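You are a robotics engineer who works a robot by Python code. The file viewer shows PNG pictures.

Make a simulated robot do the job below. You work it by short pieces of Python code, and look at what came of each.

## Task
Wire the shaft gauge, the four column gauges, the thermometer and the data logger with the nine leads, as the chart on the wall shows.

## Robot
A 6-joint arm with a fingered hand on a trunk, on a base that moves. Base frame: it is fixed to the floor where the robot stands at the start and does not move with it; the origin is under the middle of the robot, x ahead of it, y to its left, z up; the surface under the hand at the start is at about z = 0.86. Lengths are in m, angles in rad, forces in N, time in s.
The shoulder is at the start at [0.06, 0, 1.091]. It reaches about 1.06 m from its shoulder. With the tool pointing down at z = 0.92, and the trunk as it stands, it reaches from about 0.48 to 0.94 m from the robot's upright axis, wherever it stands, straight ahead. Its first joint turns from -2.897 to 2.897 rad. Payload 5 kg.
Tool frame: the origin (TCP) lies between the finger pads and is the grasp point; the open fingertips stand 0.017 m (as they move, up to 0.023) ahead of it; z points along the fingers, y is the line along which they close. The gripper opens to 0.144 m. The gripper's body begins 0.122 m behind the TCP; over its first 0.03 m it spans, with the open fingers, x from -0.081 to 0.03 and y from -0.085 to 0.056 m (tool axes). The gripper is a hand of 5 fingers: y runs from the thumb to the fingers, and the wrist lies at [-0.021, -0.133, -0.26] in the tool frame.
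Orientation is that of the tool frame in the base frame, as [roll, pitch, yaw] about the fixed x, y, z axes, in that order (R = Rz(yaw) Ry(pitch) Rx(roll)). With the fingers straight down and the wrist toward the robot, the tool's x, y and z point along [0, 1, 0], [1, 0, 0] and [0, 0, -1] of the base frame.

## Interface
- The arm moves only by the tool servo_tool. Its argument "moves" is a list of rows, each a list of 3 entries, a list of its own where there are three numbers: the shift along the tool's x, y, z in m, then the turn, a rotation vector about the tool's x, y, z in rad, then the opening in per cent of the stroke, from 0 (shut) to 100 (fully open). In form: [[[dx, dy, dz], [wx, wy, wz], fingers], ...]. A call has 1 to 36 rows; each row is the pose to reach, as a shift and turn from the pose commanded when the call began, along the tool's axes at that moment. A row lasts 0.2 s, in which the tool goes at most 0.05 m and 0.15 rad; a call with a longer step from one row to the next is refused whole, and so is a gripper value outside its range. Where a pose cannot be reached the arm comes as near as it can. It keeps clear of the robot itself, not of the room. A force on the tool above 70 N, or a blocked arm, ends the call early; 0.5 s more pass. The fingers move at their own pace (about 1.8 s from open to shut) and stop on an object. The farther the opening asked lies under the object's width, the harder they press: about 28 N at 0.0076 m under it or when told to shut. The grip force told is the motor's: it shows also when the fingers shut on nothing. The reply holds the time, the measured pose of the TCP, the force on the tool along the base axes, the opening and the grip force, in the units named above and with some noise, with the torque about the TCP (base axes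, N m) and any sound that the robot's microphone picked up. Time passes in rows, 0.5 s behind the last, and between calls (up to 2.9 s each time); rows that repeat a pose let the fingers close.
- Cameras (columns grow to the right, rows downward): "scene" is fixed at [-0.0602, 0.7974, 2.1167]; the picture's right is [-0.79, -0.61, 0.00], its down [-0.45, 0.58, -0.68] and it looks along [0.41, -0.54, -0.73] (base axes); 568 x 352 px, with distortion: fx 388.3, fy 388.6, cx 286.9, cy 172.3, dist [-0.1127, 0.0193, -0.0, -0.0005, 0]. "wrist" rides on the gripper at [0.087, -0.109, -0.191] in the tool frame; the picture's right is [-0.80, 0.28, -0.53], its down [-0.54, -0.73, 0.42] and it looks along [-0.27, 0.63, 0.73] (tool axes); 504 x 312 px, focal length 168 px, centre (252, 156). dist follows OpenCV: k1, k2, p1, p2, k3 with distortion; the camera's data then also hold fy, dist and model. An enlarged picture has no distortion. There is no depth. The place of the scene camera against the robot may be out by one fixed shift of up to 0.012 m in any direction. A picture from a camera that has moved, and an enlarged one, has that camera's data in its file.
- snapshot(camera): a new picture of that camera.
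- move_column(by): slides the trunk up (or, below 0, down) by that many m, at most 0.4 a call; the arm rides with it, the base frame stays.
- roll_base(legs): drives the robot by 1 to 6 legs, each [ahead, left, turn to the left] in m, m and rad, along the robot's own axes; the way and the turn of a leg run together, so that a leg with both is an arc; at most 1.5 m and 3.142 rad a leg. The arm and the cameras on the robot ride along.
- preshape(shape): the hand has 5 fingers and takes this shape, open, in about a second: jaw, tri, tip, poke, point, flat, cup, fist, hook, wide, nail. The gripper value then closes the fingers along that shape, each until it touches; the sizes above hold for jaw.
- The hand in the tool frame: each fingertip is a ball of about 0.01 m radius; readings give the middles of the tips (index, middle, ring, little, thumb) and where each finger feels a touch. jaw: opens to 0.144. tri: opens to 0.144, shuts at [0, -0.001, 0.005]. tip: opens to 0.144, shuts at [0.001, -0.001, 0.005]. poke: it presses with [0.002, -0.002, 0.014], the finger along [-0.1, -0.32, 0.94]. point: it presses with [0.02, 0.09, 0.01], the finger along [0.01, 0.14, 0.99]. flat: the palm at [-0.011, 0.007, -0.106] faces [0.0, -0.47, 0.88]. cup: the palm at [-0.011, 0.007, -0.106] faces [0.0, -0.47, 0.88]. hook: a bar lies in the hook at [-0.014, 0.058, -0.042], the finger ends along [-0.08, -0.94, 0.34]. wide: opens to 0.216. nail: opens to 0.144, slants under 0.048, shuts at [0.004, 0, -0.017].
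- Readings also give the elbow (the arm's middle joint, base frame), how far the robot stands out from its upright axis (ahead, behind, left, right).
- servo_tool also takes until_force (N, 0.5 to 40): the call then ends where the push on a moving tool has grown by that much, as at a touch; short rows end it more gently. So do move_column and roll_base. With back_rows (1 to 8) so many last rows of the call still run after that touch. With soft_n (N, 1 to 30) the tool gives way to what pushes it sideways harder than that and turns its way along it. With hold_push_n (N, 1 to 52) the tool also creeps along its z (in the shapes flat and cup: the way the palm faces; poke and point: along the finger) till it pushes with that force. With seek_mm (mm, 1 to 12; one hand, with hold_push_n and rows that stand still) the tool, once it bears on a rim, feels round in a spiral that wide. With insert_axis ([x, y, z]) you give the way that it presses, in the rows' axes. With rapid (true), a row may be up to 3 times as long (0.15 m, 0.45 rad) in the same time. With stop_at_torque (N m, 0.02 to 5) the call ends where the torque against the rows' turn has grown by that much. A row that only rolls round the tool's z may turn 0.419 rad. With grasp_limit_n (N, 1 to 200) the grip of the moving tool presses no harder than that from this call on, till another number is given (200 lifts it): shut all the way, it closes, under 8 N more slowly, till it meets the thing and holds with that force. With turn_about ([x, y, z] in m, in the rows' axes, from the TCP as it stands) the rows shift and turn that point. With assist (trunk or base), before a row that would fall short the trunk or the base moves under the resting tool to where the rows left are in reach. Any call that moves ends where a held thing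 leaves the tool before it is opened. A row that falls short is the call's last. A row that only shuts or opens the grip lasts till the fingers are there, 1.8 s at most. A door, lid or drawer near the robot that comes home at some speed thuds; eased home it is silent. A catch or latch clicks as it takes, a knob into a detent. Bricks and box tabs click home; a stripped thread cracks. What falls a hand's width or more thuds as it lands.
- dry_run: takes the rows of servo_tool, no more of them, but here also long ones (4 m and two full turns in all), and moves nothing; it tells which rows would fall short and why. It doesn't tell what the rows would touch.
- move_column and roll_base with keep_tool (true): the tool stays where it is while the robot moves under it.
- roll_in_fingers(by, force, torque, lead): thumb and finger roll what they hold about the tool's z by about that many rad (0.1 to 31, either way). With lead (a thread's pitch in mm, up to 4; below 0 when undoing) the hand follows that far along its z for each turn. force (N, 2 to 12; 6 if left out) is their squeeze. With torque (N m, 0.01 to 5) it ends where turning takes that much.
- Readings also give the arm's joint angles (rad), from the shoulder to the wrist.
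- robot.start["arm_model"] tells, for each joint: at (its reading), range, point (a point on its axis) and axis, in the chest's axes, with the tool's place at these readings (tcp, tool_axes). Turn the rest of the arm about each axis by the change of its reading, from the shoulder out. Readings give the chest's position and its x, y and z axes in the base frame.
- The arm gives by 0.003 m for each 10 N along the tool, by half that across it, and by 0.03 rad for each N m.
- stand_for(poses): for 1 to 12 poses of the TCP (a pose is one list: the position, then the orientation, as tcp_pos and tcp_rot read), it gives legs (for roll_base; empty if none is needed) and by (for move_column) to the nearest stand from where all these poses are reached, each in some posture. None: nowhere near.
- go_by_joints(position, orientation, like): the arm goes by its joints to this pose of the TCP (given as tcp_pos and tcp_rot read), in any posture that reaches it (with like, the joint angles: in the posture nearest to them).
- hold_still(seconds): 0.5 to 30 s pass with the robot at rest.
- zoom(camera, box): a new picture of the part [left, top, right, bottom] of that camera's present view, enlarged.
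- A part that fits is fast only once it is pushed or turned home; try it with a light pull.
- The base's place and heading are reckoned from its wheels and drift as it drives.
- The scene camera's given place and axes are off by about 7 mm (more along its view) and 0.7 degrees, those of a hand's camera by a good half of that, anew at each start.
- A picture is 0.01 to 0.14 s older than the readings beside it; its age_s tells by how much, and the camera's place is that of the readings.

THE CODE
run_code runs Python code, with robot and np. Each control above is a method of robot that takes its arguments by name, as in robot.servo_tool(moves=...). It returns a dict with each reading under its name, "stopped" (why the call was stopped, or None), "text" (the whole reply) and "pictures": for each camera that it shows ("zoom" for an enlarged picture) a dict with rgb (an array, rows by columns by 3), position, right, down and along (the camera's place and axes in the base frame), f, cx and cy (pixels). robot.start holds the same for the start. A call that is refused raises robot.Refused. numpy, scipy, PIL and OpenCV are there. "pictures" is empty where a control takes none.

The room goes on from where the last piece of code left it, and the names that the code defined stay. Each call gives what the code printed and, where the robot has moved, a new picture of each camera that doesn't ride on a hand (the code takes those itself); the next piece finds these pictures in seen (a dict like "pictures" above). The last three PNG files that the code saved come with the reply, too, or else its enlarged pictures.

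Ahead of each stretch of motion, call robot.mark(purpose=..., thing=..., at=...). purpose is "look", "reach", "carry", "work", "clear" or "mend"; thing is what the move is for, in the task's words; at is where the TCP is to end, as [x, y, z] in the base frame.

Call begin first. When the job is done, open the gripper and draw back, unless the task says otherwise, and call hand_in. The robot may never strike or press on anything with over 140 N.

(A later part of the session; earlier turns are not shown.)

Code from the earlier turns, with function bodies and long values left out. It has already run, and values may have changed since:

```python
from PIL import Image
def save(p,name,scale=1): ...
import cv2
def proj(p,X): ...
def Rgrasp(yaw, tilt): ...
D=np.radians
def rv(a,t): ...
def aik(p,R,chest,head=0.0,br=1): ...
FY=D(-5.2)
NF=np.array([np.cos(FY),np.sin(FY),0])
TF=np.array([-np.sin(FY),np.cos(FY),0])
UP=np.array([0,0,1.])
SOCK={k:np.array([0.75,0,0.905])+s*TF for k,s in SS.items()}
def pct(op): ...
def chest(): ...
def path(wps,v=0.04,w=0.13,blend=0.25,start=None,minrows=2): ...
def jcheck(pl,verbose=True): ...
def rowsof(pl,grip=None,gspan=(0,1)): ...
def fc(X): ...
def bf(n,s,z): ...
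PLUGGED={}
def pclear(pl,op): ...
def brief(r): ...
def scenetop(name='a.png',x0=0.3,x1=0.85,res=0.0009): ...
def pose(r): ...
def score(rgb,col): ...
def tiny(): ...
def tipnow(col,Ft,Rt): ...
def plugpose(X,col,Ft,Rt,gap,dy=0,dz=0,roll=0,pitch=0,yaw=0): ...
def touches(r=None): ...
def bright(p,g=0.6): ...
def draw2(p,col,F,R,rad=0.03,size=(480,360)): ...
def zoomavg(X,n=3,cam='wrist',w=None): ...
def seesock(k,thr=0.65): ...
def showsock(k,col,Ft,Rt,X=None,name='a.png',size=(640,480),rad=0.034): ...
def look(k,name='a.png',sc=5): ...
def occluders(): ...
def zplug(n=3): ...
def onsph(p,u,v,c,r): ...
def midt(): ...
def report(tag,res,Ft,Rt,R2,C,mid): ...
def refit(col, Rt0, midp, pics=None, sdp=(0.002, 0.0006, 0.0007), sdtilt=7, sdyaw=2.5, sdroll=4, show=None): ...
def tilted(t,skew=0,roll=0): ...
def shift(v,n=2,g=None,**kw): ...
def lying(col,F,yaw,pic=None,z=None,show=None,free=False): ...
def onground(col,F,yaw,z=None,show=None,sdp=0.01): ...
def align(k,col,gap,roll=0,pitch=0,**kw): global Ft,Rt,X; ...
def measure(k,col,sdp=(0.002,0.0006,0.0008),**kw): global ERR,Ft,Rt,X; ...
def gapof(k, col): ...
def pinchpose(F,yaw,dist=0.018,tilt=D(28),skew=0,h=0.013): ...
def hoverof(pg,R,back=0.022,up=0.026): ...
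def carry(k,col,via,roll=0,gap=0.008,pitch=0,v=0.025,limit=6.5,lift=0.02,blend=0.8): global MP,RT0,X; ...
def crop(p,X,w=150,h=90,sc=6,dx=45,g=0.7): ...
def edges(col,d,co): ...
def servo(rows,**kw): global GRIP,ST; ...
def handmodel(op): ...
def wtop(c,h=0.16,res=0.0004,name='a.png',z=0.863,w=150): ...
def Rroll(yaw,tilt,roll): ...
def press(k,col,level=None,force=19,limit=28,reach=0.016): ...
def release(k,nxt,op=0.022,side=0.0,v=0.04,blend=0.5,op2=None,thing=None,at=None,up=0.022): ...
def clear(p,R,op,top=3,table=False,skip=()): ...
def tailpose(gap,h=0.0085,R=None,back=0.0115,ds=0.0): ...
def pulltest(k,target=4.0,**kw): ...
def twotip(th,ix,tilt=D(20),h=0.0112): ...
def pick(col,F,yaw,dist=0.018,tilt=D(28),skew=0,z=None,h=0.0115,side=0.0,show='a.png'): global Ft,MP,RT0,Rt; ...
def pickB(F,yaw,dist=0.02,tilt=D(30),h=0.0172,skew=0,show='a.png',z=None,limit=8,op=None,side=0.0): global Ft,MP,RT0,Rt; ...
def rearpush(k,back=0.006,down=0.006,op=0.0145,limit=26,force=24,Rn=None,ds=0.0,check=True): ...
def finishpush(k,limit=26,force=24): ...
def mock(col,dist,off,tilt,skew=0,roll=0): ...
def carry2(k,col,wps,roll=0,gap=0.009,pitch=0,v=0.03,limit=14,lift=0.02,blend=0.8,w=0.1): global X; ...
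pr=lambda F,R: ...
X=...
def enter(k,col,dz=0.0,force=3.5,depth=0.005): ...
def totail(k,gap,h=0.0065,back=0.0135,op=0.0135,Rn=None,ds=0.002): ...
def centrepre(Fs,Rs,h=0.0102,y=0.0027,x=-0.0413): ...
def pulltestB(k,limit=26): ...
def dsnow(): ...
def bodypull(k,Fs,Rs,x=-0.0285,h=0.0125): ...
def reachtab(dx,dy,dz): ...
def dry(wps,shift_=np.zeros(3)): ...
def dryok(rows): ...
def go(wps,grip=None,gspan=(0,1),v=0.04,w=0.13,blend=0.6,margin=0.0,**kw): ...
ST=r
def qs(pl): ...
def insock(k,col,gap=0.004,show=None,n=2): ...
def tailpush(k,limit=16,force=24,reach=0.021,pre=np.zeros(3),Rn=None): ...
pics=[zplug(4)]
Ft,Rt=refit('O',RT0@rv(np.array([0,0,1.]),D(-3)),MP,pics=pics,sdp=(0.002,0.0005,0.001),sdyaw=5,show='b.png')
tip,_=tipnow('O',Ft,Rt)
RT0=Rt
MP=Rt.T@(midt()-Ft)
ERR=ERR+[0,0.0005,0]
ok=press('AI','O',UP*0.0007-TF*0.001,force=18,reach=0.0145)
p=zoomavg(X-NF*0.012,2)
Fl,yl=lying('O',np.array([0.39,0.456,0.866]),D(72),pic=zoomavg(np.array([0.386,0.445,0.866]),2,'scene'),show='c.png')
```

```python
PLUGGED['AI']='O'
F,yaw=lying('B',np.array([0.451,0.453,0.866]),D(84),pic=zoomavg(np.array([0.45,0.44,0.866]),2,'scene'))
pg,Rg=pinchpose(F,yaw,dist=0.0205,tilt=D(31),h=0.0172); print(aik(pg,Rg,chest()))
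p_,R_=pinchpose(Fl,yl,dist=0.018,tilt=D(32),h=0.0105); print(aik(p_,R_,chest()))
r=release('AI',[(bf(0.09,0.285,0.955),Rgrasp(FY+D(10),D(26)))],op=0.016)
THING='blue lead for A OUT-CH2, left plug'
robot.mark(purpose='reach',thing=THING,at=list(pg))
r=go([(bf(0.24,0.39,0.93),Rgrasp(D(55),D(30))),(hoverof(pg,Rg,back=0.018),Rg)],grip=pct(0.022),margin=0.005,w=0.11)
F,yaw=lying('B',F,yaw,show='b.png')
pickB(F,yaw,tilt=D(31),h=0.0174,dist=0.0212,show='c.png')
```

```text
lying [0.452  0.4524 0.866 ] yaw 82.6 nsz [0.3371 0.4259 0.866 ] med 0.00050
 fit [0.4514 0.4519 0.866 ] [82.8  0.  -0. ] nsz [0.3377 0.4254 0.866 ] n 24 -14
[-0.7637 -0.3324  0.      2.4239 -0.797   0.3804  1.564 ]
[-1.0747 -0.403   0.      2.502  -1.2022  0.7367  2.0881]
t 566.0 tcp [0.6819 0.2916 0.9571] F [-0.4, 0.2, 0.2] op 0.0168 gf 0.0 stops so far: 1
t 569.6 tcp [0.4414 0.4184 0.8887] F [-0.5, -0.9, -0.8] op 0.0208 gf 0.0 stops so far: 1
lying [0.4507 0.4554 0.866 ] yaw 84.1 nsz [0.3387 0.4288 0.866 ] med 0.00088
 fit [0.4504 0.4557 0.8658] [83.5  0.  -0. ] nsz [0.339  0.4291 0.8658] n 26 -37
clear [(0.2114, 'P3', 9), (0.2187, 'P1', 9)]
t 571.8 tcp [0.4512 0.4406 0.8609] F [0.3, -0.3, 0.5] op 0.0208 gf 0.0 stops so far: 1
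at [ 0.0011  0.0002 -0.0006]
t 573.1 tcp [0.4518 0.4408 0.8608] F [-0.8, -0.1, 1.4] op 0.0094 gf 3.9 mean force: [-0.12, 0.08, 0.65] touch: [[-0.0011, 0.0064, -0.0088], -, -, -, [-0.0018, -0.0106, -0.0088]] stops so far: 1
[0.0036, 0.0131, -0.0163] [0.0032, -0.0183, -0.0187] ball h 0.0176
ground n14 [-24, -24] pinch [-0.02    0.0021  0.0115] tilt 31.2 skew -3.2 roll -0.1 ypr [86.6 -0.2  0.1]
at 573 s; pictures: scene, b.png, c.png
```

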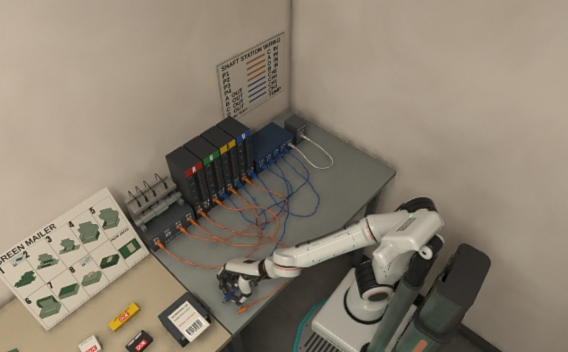

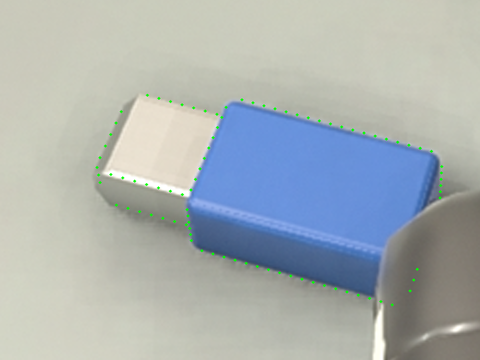

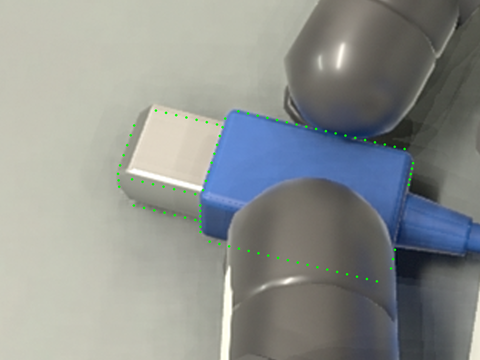

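```python
MP=np.array([MP[0],0.0028,0.013]); Rt=tilted(D(28.5),D(-0.5),D(2)); Ft=midt()-Rt@MP; RT0=Rt
carry2('AO','B',[((0.29,0.405,0.90),(62,31,0)),((0.20,0.315,0.94),(25,30,0)),((0.105,0.234,0.93),None)],gap=0.013,v=0.023,lift=0.014,limit=18)
measure('AO','B',sdp=(0.002,0.0007,0.0014),sdyaw=5)
showsock('AO','B',Ft,Rt,X)
p=robot.snapshot(camera='wrist')['pictures']['wrist']; save(bright(p,0.8),'b.png',2)
```

```text
at home [(0.0011, 'AI', 17), (0.0021, 'BI', 4), (0.0083, 'cols', 0)]
path ((0.0051, 'AI', 17), 20) 21
t 578.1 tcp [0.7323 0.2273 0.8988] F [0.5, 0.3, -1.2] op 0.0068 gf 8.2 touch: [[-0.0004, 0.0062, -0.0081], -, -, -, [-0.0009, -0.01, -0.0064]] stops so far: 1
refit n18 [-26, -26, -26, -25, -25, -12] pinch [-0.0194  0.003   0.0142] tilt 29.1 skew 1.0 roll 1.7 ypr [-6.1 -0.9 -0.4]
socket AO seen 0.85 off (n,s) [-1.  -0.8]
tip-sock [11.6  1.8 -4.9]
at 578 s; pictures: scene, a.png, b.png
```

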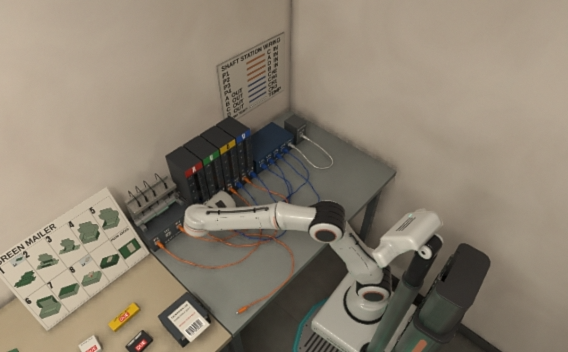

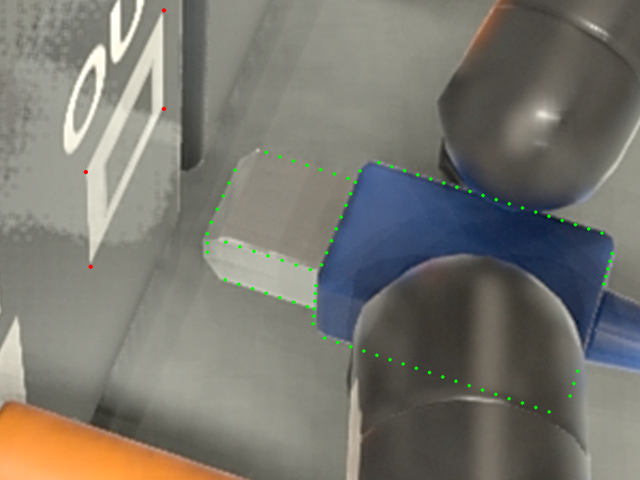

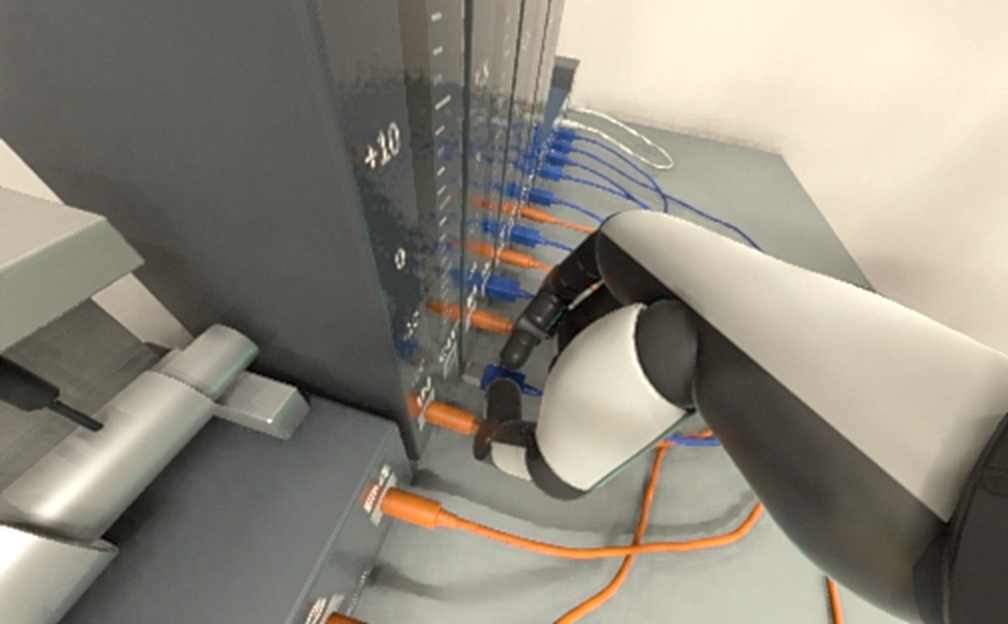

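```python
MP=Rt.T@(midt()-Ft); RT0=Rt
align('AO','B',0.004,roll=D(0))
print(clear(pose(ST)[0]+NF*0.012,pose(ST)[1],0.007,3))
assert np.abs(ERR[1:]).max()<0.002
enter('AO','B',depth=0.012,force=6.5,dz=0.0); measure('AO','B',sdp=(0.003,0.0006,0.001))
showsock('AO','B',Ft,Rt,X)
if ERR[0]<-0.0055:
    totail('AO',0.013+ERR[0]+0.0003,Rn=Rroll(FY,D(28),D(-3)),ds=dsnow(),h=0.0075,op=0.013,back=0.0125)
    Fs,Rs=insock('AO','B',gap=0.004,show='b.png')
    pre=centrepre(Fs,Rs); print(pre)
```

```text
t 579.4 tcp [0.7395 0.2242 0.9035] F [1.0, -0.7, 0.2] op 0.0067 gf 8.2 touch: [[-0.0001, 0.006, -0.0085], -, -, -, [-0.0015, -0.0094, -0.007]] stops so far: 1
refit n19 [-32, -32, -31, -31, -30, -29] pinch [-0.019   0.0031  0.0141] tilt 27.0 skew 1.4 roll 3.1 ypr [-5.3  2.   1.5]
socket AO seen 0.82 off (n,s) [-1. -1.]
tip-sock [4.1 0.2 1.5]
[(0.0035, 'AI', 17), (0.0036, 'BI', 4), (0.0143, 'cols', 0)]
t 582.3 tcp [0.7513 0.2219 0.9025] F [-1.6, -0.6, -0.2] op 0.0070 gf 18.1 touch: [[-0.001, 0.0057, -0.007], -, -, -, [-0.0024, -0.01, -0.0064]] stops so far: 1 stopped in row 12: the force on the tool changed by as much as was asked; the commanded pose now lies on the row's line, as far along as the tool got
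depth by hand 0.0079
refit n21 [-31, -30, -29, -29, -29, -28] pinch [-0.0189  0.0035  0.0133] tilt 29.0 skew -0.5 roll 2.6 ypr [-3.5  0.1  0.9]
socket not seen 0.30353182554244995
tip-sock [-6.4 -0.5 -0.9]
clear open [(0.001, 'BI', 4), (0.0021, 'AI', 17)] [(-0.0001, 'AI', 17), (0.0008, 'BI', 4)] home [(0.0014, 'AI', 17), (0.0022, 'BI', 4)]
path ((-0.0001, 'AI', 17), 6)
t 584.7 tcp [0.7292 0.2235 0.8973] F [0.1, 0.4, -0.1] op 0.0142 gf 0.0 stops so far: 1
in socket: front nsz-sock [ 4.9 -2.8 -1.2] ypr [-0.7  3.6 -0.5] [-35, -31, -31, -30] 30 | finger mid in plug [-0.0407  0.0045  0.0123]
[-0.0008 -0.0017 -0.0021]
at 585 s; pictures: scene, a.png, b.png
```

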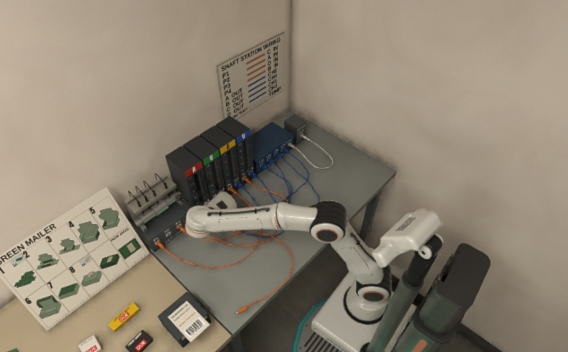

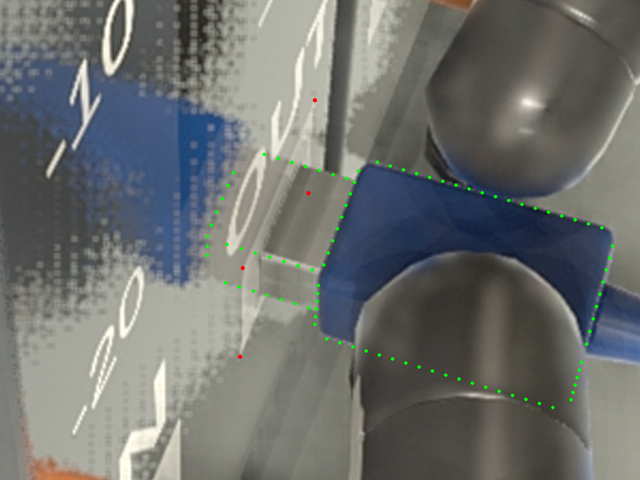

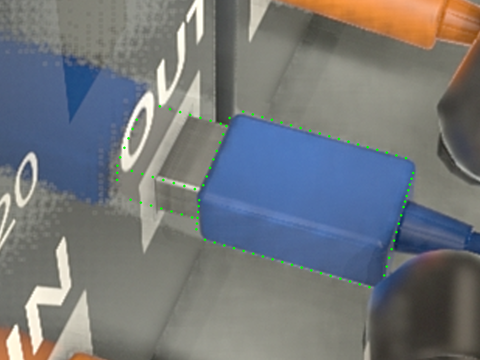

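```python
pre=-NF*0.0009-UP*0.0016+TF*0.0002
ok=tailpush('AO',pre=pre,limit=15,reach=0.0215)
print('snap',ok)
Fs,Rs=insock('AO','B',gap=-0.001,show='a.png')
print(ST['fingertips'][0],ST['fingertips'][4])
```

```text
clear [(-0.0002, 'AI', 17), (0.0017, 'BI', 4)] [(-0.0002, 'AI', 17), (0.0003, 'BI', 4)]
t 586.2 tcp [0.7286 0.2243 0.8957] F [-0.4, -0.7, -0.2] op 0.0000 gf 7.0 mean force: [-0.13, -0.05, 0.18] touch: [[0.0056, 0.0015, -0.0079], -, -, -, [0.0047, -0.004, -0.009]] stops so far: 1
t 588.4 tcp [0.7354 0.2243 0.8961] F [-7.7, -0.3, 0.9] op 0.0000 gf 15.2 touch: [[0.0071, 0.0042, -0.0071], -, -, -, [0.0052, -0.004, -0.0081]] heard: snap stops so far: 1 stopped in row 8: the force on the tool changed by as much as was asked; the commanded pose now lies on the row's line, as far along as the tool got
[-0.02, -0.09, -0.01] adv 0.0067
snap True
in socket: front nsz-sock [-1.3 -1.6 -1.3] ypr [-2.6  4.  -5. ] [-29, -23, -21, -20] 25 | finger mid in plug [-0.041   0.0032  0.0109]
[0.0048, 0.009, -0.0144] [0.0018, -0.011, -0.0179]
at 588 s; pictures: scene, a.png
```

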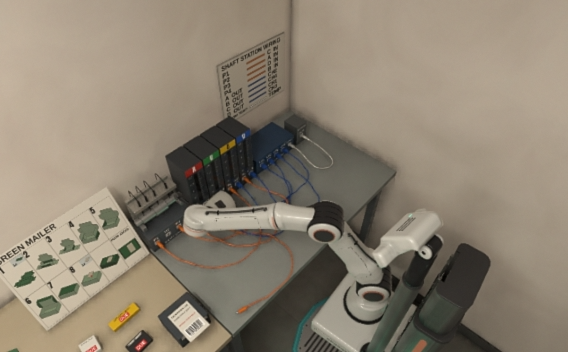

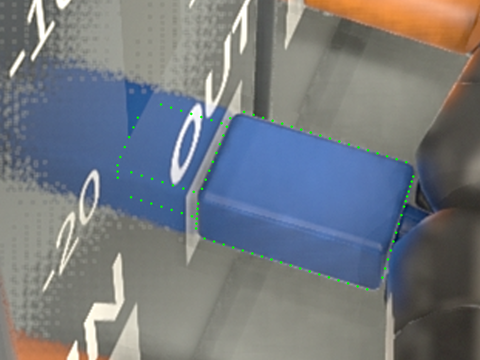

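```python
bodypull('AO',Fs,Rs,x=-0.0275,h=0.013)
Fs,Rs=insock('AO','B',gap=-0.001,show='b.png')
Fl,yl=lying('O',Fl,yl,pic=zoomavg(np.array([0.386,0.445,0.866]),2,'scene'),show='c.png')
S=scenetop('a.png',x0=0.28)
```

```text
[-0.0418  0.0026  0.0077] [(0.001, 'AI', 17), (0.0011, 'BI', 4)]
t 590.9 tcp [0.7473 0.2215 0.9004] F [-3.9, -1.0, -0.5] op 0.0068 gf 23.8 touch: [[0.013, 0.0075, -0.0051], -, -, -, [-0.0005, -0.0082, -0.0075]] stops so far: 1
t 592.0 tcp [0.7453 0.2229 0.9007] F [7.4, 0.5, -0.6] op 0.0054 gf 24.0 touch: [[-0.0005, 0.0078, -0.0073], -, -, -, [-0.0001, -0.0087, -0.0045]] stops so far: 1
pull 7.3 N, tool back 0.0022
in socket: front nsz-sock [-2.7 -2.  -1.1] ypr [-4.6  4.8 -4.3] [-24, -23, -23, -23] 16 | finger mid in plug [-0.0314  0.0027  0.0152]
lying [0.389  0.4586 0.866 ] yaw 72.1 nsz [0.4005 0.4269 0.866 ] med 0.00018
 fit [0.3892 0.4591 0.866 ] [72.  -0.1  0. ] nsz [0.4002 0.4274 0.866 ] n 19 -18
at 592 s; pictures: scene, b.png, c.png, a.png
```

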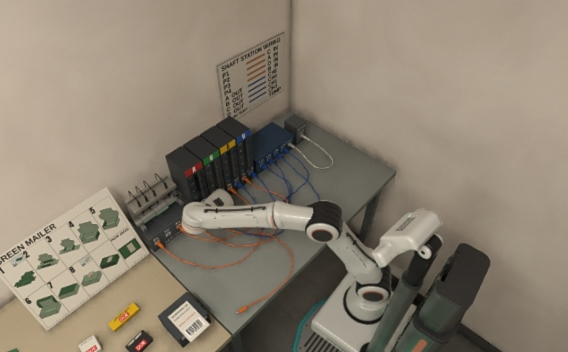

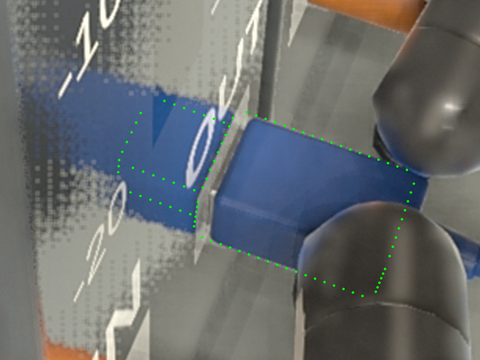

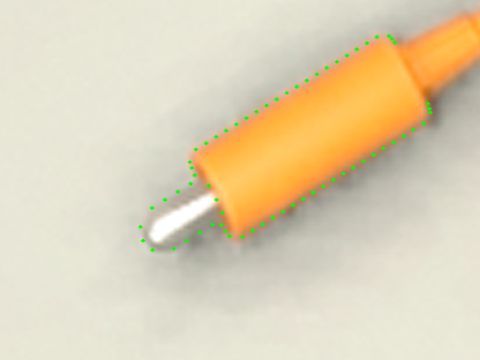

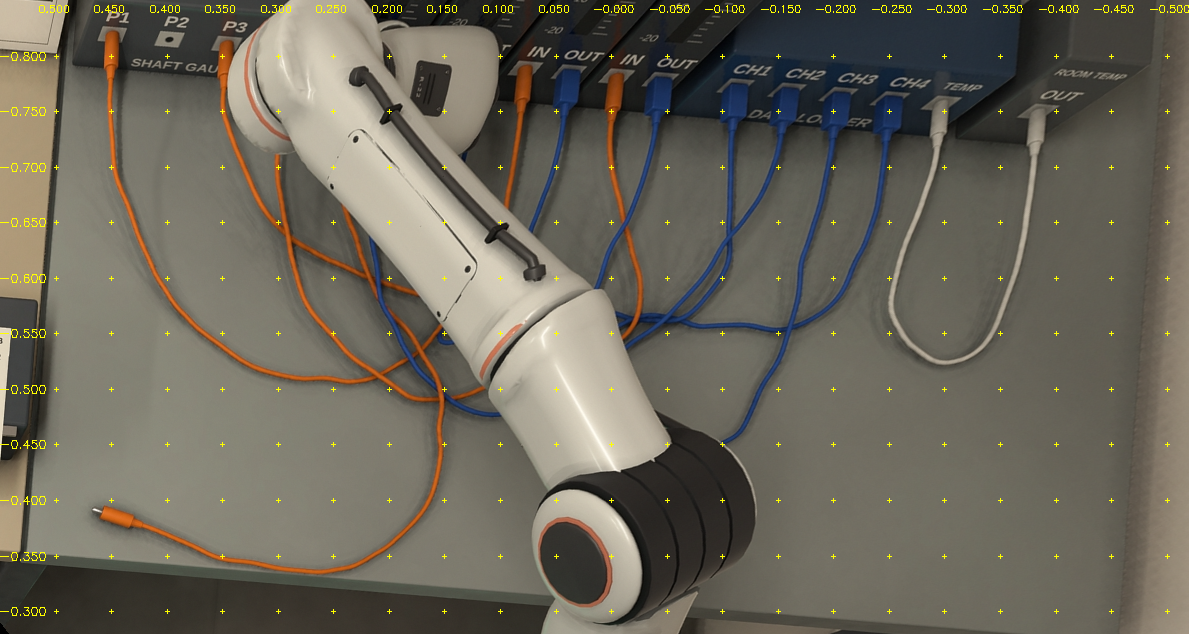

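```python
r=shift(NF*0.0062,4)
p=zoomavg(X-NF*0.015,2); save(bright(p,0.8),'a.png',2)
```

```text
t 593.3 tcp [0.7473 0.2225 0.9012] F [-4.7, -0.7, -0.4] op 0.0062 gf 23.9 touch: [[0.0016, 0.0079, -0.0065], -, -, -, [-0.0025, -0.0078, -0.0068]] stops so far: 1
at 593 s; pictures: scene, a.png
```

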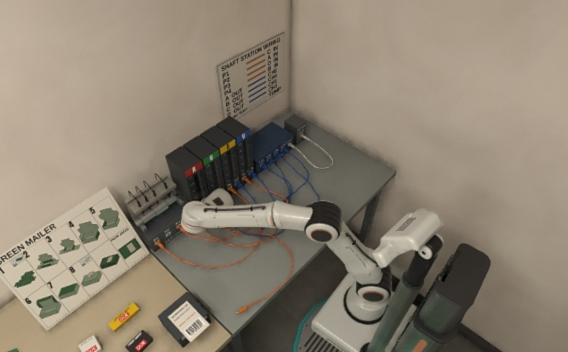

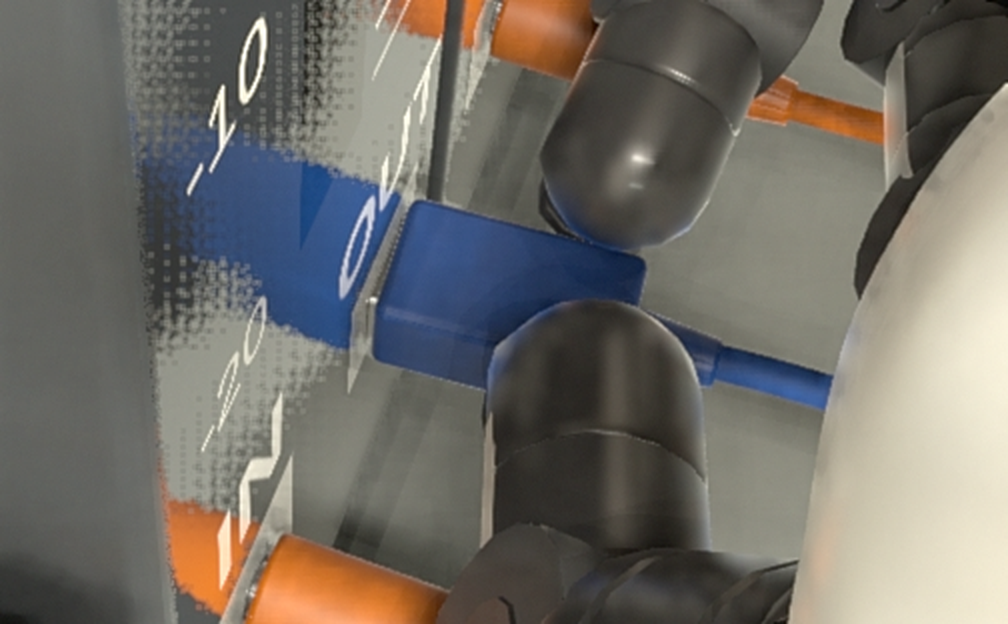

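```python
PLUGGED['AO']='B'
for dz in (0.05,0.08,0.12):
  for t in (22,27):
    f_,r_=mock('O',0.017,0.0085,D(t)); p_,R_=plugpose('P2','O',f_,r_,-0.02,roll=D(0)); print(dz,t,aik(p_,R_,chest()+[0,0,dz]))
F,yaw=Fl,yl
pg,Rg=pinchpose(F,yaw,dist=0.019,tilt=D(33),h=0.0115); print(aik(pg-UP*0.003,Rg,chest()))
P,R=pose(ST); r=shift(-NF*0.0015,1) if False else None
def release(k,nxt,op=0.022,side=0.0,v=0.04,blend=0.5,up=0.022):
    P,R=pose(ST); robot.mark(purpose='clear',thing='plug in '+k,at=list(P-NF*0.02+[0,0,0.035]))
    f=np.array(ST['force'])@NF; P1=P+NF*f*0.0003
    pl=[(P1,R,0),(P1+TF*side*0.5,R,0),(P1+TF*side,R,0)]+path([(P1+TF*side-NF*0.008+[0,0,up],R)]+nxt,start=(P1+TF*side,R),v=v,w=0.12,blend=blend)
    assert jcheck(pl,False); assert len(pl)<=36; c=pclear(pl[7:],op); assert c[0][0]>0,c
    rows=rowsof(pl)
    for row in rows: row[2]=pct(op)
    return servo(rows)
r=release('AO',[(bf(0.095,0.26,0.955),Rgrasp(FY+D(10),D(29)))],op=0.0135)
THING='fourth orange lead, left plug'
robot.mark(purpose='reach',thing=THING,at=list(pg))
r=go([(bf(0.27,0.385,0.935),Rgrasp(D(48),D(31))),(hoverof(pg,Rg,back=0.02),Rg)],grip=pct(0.021),margin=0.005,w=0.11)
F,yaw=lying('O',F,yaw,show='b.png')
```

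```text
0.05 22 None
0.05 27 [-0.6734  1.0232  0.      0.5875 -1.4746  2.0885  1.7438]
0.08 22 [-0.6564  1.1362  0.      0.4305 -1.4916  2.1944  1.594 ]
0.08 27 [-0.6734  1.0195  0.      0.6669 -1.4244  2.0066  1.8415]
0.12 22 [-0.6564  1.1188  0.      0.5592 -1.4039  2.0632  1.7445]
0.12 27 [-0.6734  1.0343  0.      0.7378 -1.3758  1.9169  1.947 ]
[-1.085  -0.4021  0.      2.5144 -1.2391  0.7467  2.1533]
t 595.3 tcp [0.6801 0.2668 0.9542] F [-0.6, -0.3, 0.7] op 0.0138 gf 0.2 stops so far: 1
t 598.9 tcp [0.3749 0.4285 0.8848] F [0.2, -0.6, -0.5] op 0.0206 gf 0.0 stops so far: 1
lying [0.3892 0.4612 0.866 ] yaw 71.1 nsz [0.4004 0.4295 0.866 ] med 0.00018
 fit [0.3891 0.4612 0.8659] [71.7  0.   0. ] nsz [0.4005 0.4295 0.8659] n 19 -37
at 599 s; pictures: scene, b.png
```

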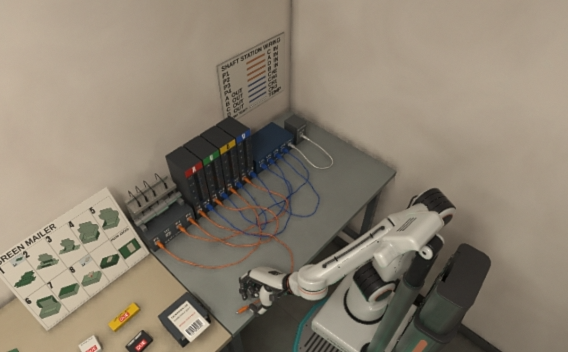

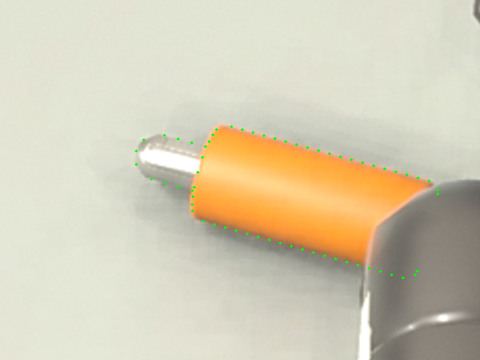

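```python
pick('O',F,yaw,dist=0.019,tilt=D(33),show='c.png')
assert 0.003<MP[2]<0.009 and -0.022<MP[0]<-0.014
MP=MP+[0.0005,0.0006,0.003]; Rt=Rt@rv(np.array([0,1.,0]),D(-5)); Ft=midt()-Rt@MP; RT0=Rt
ph_,Rh_=plugpose('P2','O',Ft,Rt,-0.011)
robot.mark(purpose='carry',thing=THING+' to P2',at=list(ph_))
P,R=pose(ST)
r=go([(P+UP*0.018,R),(bf(0.345,0.425,0.905),Rgrasp(D(52),D(31))),(bf(0.25,0.418,0.925),Rgrasp(D(18),D(29))),(bf(0.185,0.412,0.925),Rgrasp(D(2),D(28)))],v=0.024,w=0.1,blend=0.8,grasp_limit_n=14)
assert not r['stopped']
r=robot.roll_base(legs=[[0.045,0,0]]); ST=r; brief(r); print(chest())
Ft,Rt=refit('O',RT0,MP,sdp=(0.002,0.0006,0.0012),sdyaw=5,show='a.png')
```

```text
clear [(0.28, 'P3', 9), (0.2877, 'P4', 9)]
t 600.5 tcp [0.3867 0.4489 0.8608] F [-0.2, -0.5, 0.8] op 0.0206 gf 0.0 stops so far: 1
t 602.0 tcp [0.3864 0.4504 0.8555] F [-0.6, -0.2, 2.7] op 0.0211 gf 0.1 touch: [-, -, -, -, [-0.0042, -0.0236, -0.0074]] stops so far: 1 stopped in row 5: the force on the tool changed by as much as was asked; the commanded pose now lies on the row's line, as far along as the tool got
 z 0.8555144304064214 0.8557764173534718
t 603.9 tcp [0.3867 0.4508 0.8552] F [0.2, -0.8, 1.9] op 0.0055 gf 4.8 mean force: [-0.07, -0.63, 1.77] touch: [[0.0026, 0.0038, -0.0132], -, -, -, [0.0002, -0.0096, -0.0126]] stops so far: 1
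 z 0.8551965135856011 [0.0049, 0.0118, -0.0161] [0.003, -0.015, -0.0184]
ground n10 [-20, -18] pinch [-0.0163  0.0017  0.0058] tilt 33.1 skew -0.8 roll 0.2 ypr [72.6 -0.  -0. ]
t 607.9 tcp [0.6031 0.4265 0.9217] F [-0.3, 0.1, 0.3] op 0.0026 gf 6.2 touch: [[0.0027, 0.0044, -0.0115], -, -, -, [0.0029, -0.0066, -0.0126]] stops so far: 1
t 609.1 tcp [0.6467 0.426  0.9227] F [-0.1, -0.8, -1.0] op 0.0027 gf 6.2 touch: [[0.0029, 0.0034, -0.0122], -, -, -, [0.0023, -0.0072, -0.0117]] stops so far: 1
[0.0677 0.099  0.8972]
refit n11 [-17, -17, -17, -15] pinch [-0.0164  0.0031  0.0078] tilt 30.4 skew 0.6 roll 0.2 ypr [ 1.3 -2.7 -0. ]
at 609 s; pictures: scene, c.png, a.png
```

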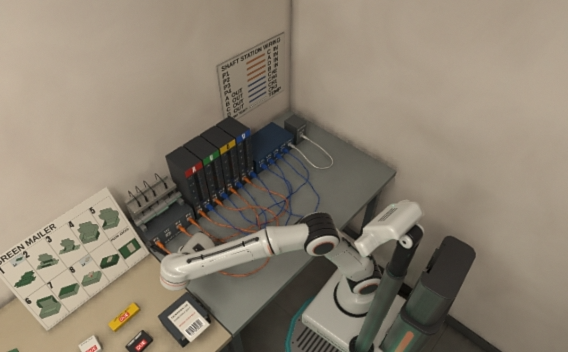

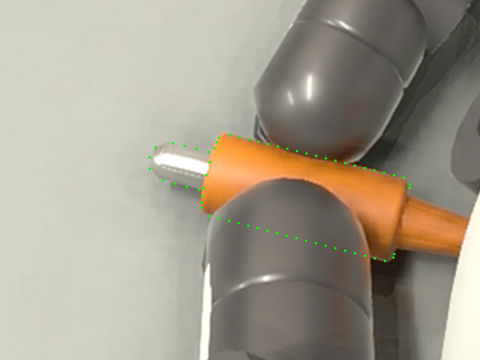

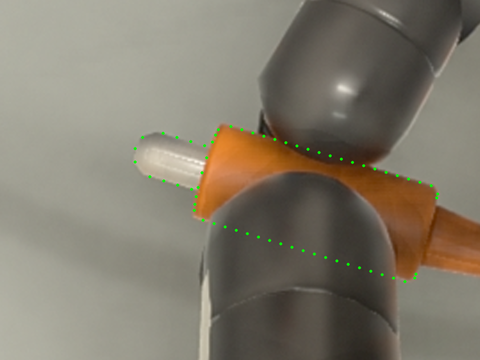

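```python
RT0=Rt; MP=Rt.T@(midt()-Ft); ROLL=D(0.5)
pt,Rtg=plugpose('P2','O',Ft,Rt,0.011,roll=ROLL); ph_,_=plugpose('P2','O',Ft,Rt,-0.011,roll=ROLL); print(clear(ph_,Rtg,0.003,4),aik(ph_+NF*0.009,Rtg,chest()))
r=go([(pt-NF*0.035+UP*0.014,Rtg),(pt-NF*0.012+UP*0.002,Rtg),(pt,Rtg)],v=0.02,w=0.08,blend=0.7); X=SOCK['P2']
measure('P2','O',sdp=(0.002,0.0006,0.0012),sdyaw=5)
RT0=Rt; MP=Rt.T@(midt()-Ft)
align('P2','O',0.004,roll=ROLL)
print(clear(pose(ST)[0]+NF*0.014,pose(ST)[1],0.003,4))
showsock('P2','O',Ft,Rt,X,name='b.png')
if np.abs(ERR[1:]).max()<0.0018:
    ERR=ERR+[0,0.0004,0]
    enter('P2','O',dz=-0.0008,force=4.5); measure('P2','O')
showsock('P2','O',Ft,Rt,X)
```

```text
[(0.0022, 'P1', 19), (0.0035, 'P3', 6), (0.0053, 'shaft', 0), (0.0354, 'P4', 9)] [-0.722   0.7877  0.      0.8995 -1.4513  2.001   1.9081]
t 611.2 tcp [0.7544 0.4137 0.8969] F [0.0, -0.6, -0.8] op 0.0020 gf 6.1 touch: [[0.003, 0.004, -0.0113], -, -, -, [0.003, -0.0072, -0.0109]] stops so far: 1
refit n10 [-20, -20, -20, -20] pinch [-0.0162  0.0029  0.0082] tilt 28.9 skew 0.2 roll 0.2 ypr [-4.3  1.8  0.6]
socket P2 seen 0.93 off (n,s) [ 0.3 -1.3]
tip-sock [10.5  0.9  0.2]
t 612.0 tcp [0.7606 0.4128 0.898 ] F [1.3, -1.0, 0.1] op 0.0021 gf 6.1 touch: [[0.0027, 0.0037, -0.0112], -, -, -, [0.0031, -0.0071, -0.0109]] stops so far: 1
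refit n11 [-20, -20, -20, -19] pinch [-0.0163  0.0029  0.0084] tilt 28.6 skew 0.6 roll 0.2 ypr [-5.3  0.3  0.6]
socket P2 seen 0.87 off (n,s) [ 0.2 -1.5]
tip-sock [4.  0.3 0.6]
[(0.0038, 'P1', 19), (0.0039, 'P3', 6), (0.0069, 'shaft', 0), (0.0356, 'P4', 9)]
t 614.3 tcp [0.769  0.4119 0.8975] F [0.1, -1.8, 0.3] op 0.0021 gf 14.1 touch: [[0.0046, 0.0045, -0.0075], -, -, -, [0.0018, -0.0062, -0.0089]] stops so far: 1 stopped in row 8: the force on the tool changed by as much as was asked; the commanded pose now lies on the row's line, as far along as the tool got
depth by hand 0.0045
refit n11 [-17, -17, -12, -10] pinch [-0.0156  0.0028  0.0083] tilt 28.4 skew -0.1 roll 0.2 ypr [-4.5  0.4  0.7]
socket not seen 0.508389413356781
tip-sock [-3.9  0.6  0.2]
at 614 s; pictures: scene, b.png, a.png
```

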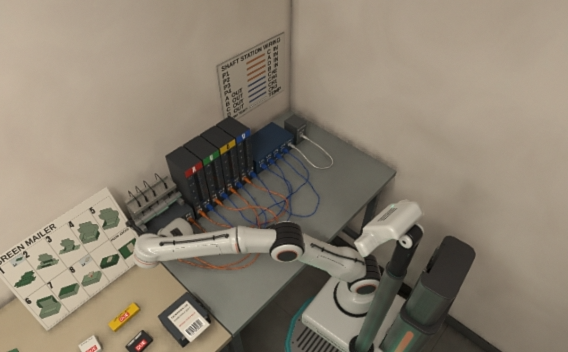

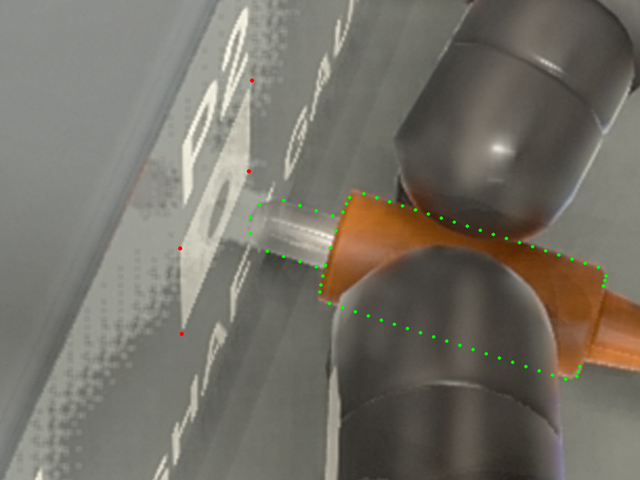

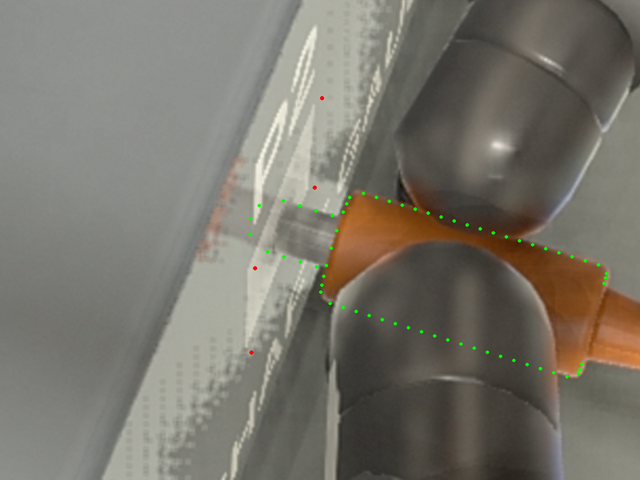

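```python
ok=press('P2','O',-TF*0.0003,force=18,reach=0.0145)
print('snap',ok)
p=zoomavg(X-NF*0.012,2); save(bright(p,0.8),'a.png',2)
if ok: pulltest('P2',target=2.0)
p=zoomavg(X-NF*0.012,2); save(bright(p,0.8),'b.png',2)
```

```text
t 615.3 tcp [0.7691 0.4117 0.8974] F [-0.6, -2.1, -0.3] op 0.0010 gf 28.3 touch: [[0.004, 0.0045, -0.0074], -, -, -, [0.0026, -0.007, -0.0086]] stops so far: 1
t 618.0 tcp [0.7777 0.4108 0.8973] F [-5.3, 0.1, 1.8] op 0.0003 gf 27.9 touch: [[0.0015, 0.0059, -0.0072], -, -, -, [0.0014, -0.0056, -0.0081]] heard: snap stops so far: 1 stopped in row 10: the force on the tool changed by as much as was asked; the commanded pose now lies on the row's line, as far along as the tool got
torque [0.11, -0.01, -0.02] adv 0.0086
snap True
t 619.1 tcp [0.776  0.4103 0.8971] F [7.5, 2.0, 0.6] op 0.0001 gf 27.9 touch: [[0.0025, 0.0044, -0.0071], -, -, -, [0.0021, -0.0072, -0.0082]] stops so far: 1
pull 7.3 N, tool back 0.0016
at 619 s; pictures: scene, a.png, b.png
```

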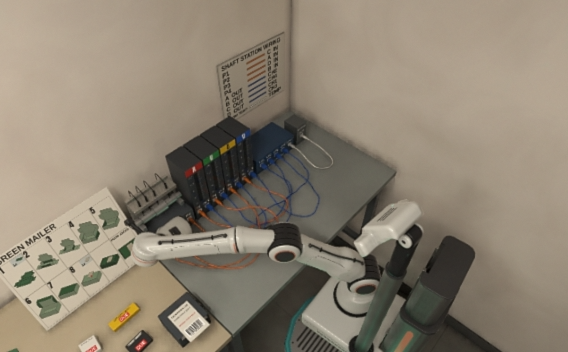

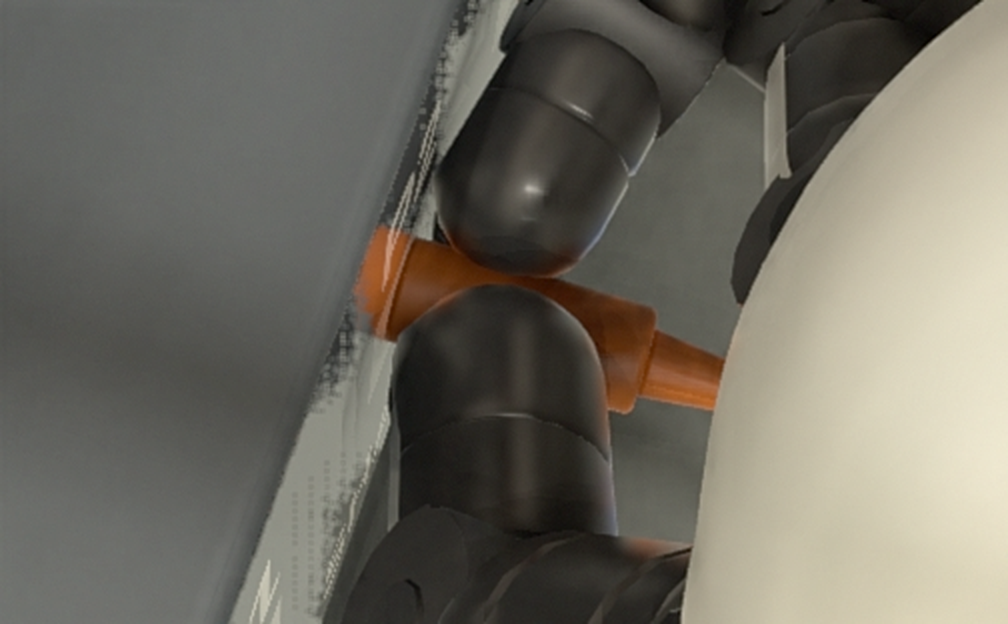

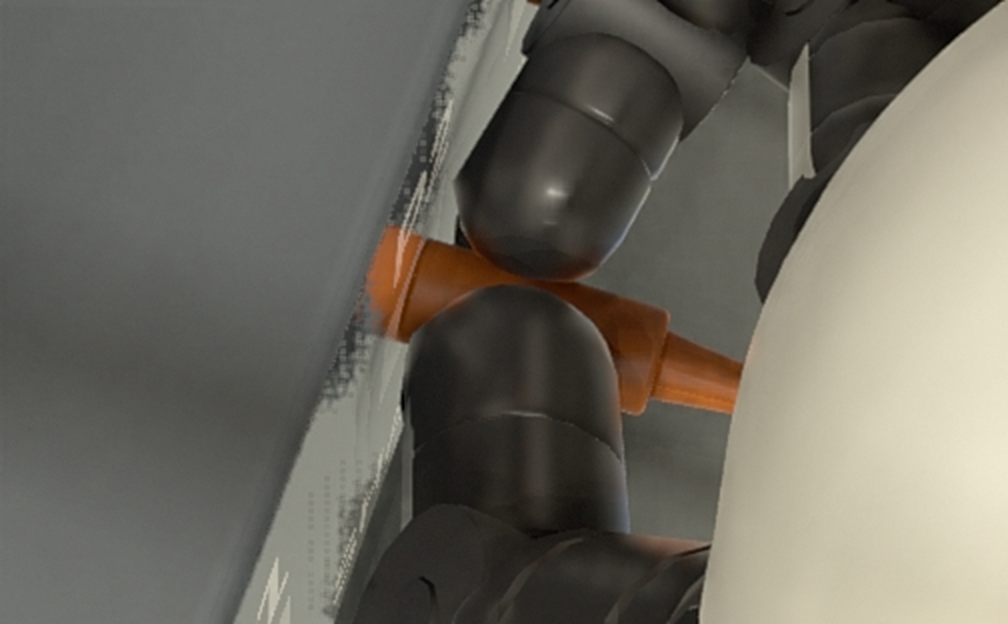

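```python
PLUGGED['P2']='O'
r=release('P2',[(bf(0.05,0.395,0.955),Rgrasp(FY,D(29)))],op=0.0135,up=0.024)
def strip(keys,name,cam='wrist',res=0.00012):
    ims=[]
    for k in keys:
        c=SOCK[k]-NF*0.012; p=bright(zoomavg(c,2,cam),0.8)
        u,v=proj(p,c); sc=p['f']/((c-p['position'])@p['along']); h=0.028*sc
        im=Image.fromarray(np.clip(p['rgb'],0,255).astype(np.uint8)).transform((300,240),Image.EXTENT,(u-h,v-h*0.8,u+h,v+h*0.8),Image.BICUBIC)
        a=np.array(im); cv2.putText(a,k,(4,18),cv2.FONT_HERSHEY_SIMPLEX,0.6,(255,255,0),2); ims.append(a)
    while len(ims)%3: ims.append(np.zeros_like(ims[0]))
    Image.fromarray(np.vstack([np.hstack(ims[i:i+3]) for i in range(0,len(ims),3)])).save(name)
strip(['P1','P2','P3','P4','AI','AO','BI','BO','CI'],'a.png')
p=robot.snapshot(camera='wrist')['pictures']['wrist']; save(bright(p,0.8),'b.png',2)
```

```text
Traceback (most recent call last):
  File "code210", line 3, in <module>
    r=release('P2',[(bf(0.05,0.395,0.955),Rgrasp(FY,D(29)))],op=0.0135,up=0.024)
  File "code206", line 13, in release
    assert jcheck(pl,False); assert len(pl)<=36; c=pclear(pl[7:],op); assert c[0][0]>0,c
                                                   ~~~~~~^^^^^^^^^^^
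  File "code24", line 40, in pclear
    c=[(clear(p,R,op,1)[0],i) for i,(p,R,*_) in enumerate(pl)]; return min(c)
                                                                       ~~~^^^
ValueError: min() iterable argument is empty
at 619 s; pictures: none, as the robot has not moved
```

```python
def release(k,nxt,op=0.022,side=0.0,v=0.04,blend=0.5,up=0.022):
    P,R=pose(ST); robot.mark(purpose='clear',thing='plug in '+k,at=list(nxt[-1][0]))
    f=np.array(ST['force'])@NF; P1=P+NF*f*0.0003
    pl=[(P1,R,0),(P1+TF*side*0.5,R,0),(P1+TF*side,R,0)]+path([(P1+TF*side-NF*0.008+[0,0,up],R)]+nxt,start=(P1+TF*side,R),v=v,w=0.12,blend=blend)
    assert jcheck(pl,False); assert len(pl)<=36; c=pclear(pl[4:],op); assert c[0][0]>0,c
    rows=rowsof(pl)
    for row in rows: row[2]=pct(op)
    return servo(rows)
r=release('P2',[(bf(0.05,0.39,0.955),Rgrasp(FY,D(29)))],op=0.0135,up=0.024,v=0.025)
def strip(keys,name,cam='wrist'):
    ims=[]
    for k in keys:
        c=SOCK[k]-NF*0.012; p=bright(zoomavg(c,2,cam),0.8)
        u,v=proj(p,c); sc=p['f']/((c-p['position'])@p['along']); h=0.028*sc
        im=Image.fromarray(np.clip(p['rgb'],0,255).astype(np.uint8)).transform((300,240),Image.EXTENT,(u-h,v-h*0.8,u+h,v+h*0.8),Image.BICUBIC)
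        a=np.array(im); cv2.putText(a,k,(4,18),cv2.FONT_HERSHEY_SIMPLEX,0.6,(255,255,0),2); ims.append(a)
    while len(ims)%3: ims.append(np.zeros_like(ims[0]))
    Image.fromarray(np.vstack([np.hstack(ims[i:i+3]) for i in range(0,len(ims),3)])).save(name)
strip(['P1','P2','P3','P4','AI','AO','BI','BO','CI'],'a.png')
p=robot.snapshot(camera='wrist')['pictures']['wrist']; save(bright(p,0.8),'b.png',2)
```

```text
t 621.2 tcp [0.732  0.3925 0.954 ] F [-0.4, -0.1, 0.6] op 0.0149 gf 0.0 stops so far: 1
at 621 s; pictures: scene, a.png, b.png
```

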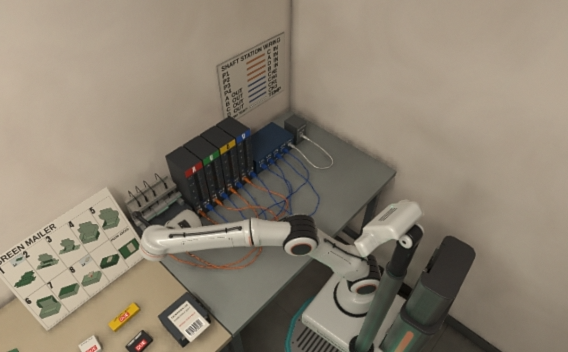

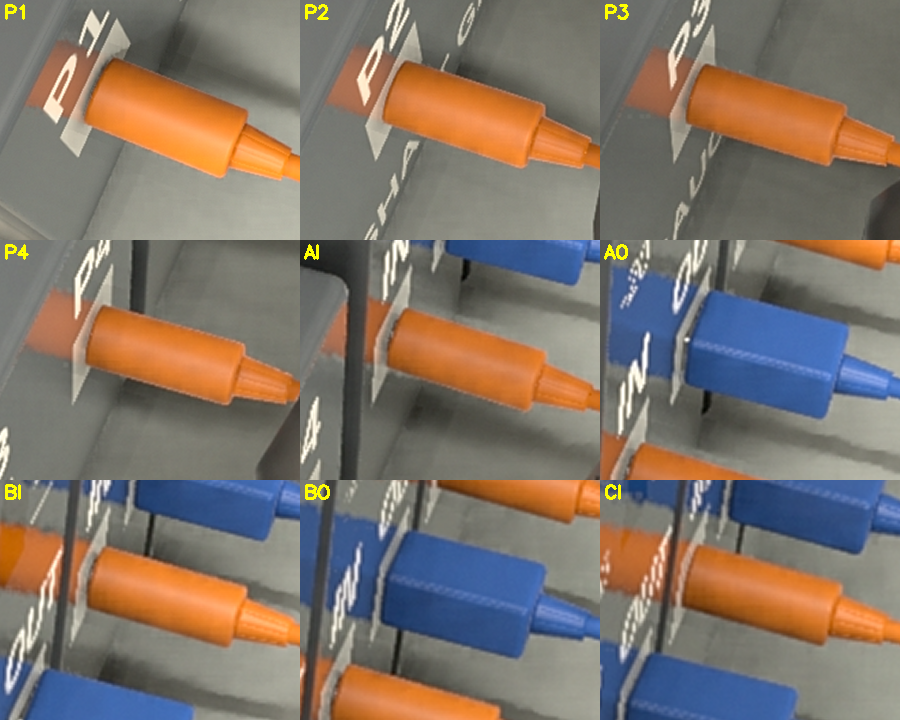

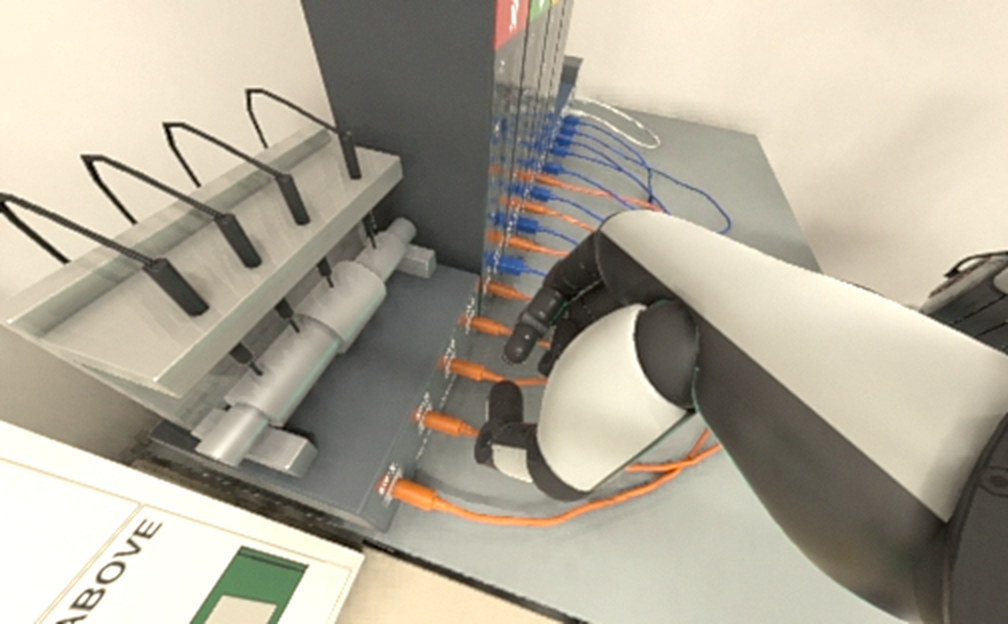

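```python
tiny()
```

```text
at 621 s; pictures: t.png
```

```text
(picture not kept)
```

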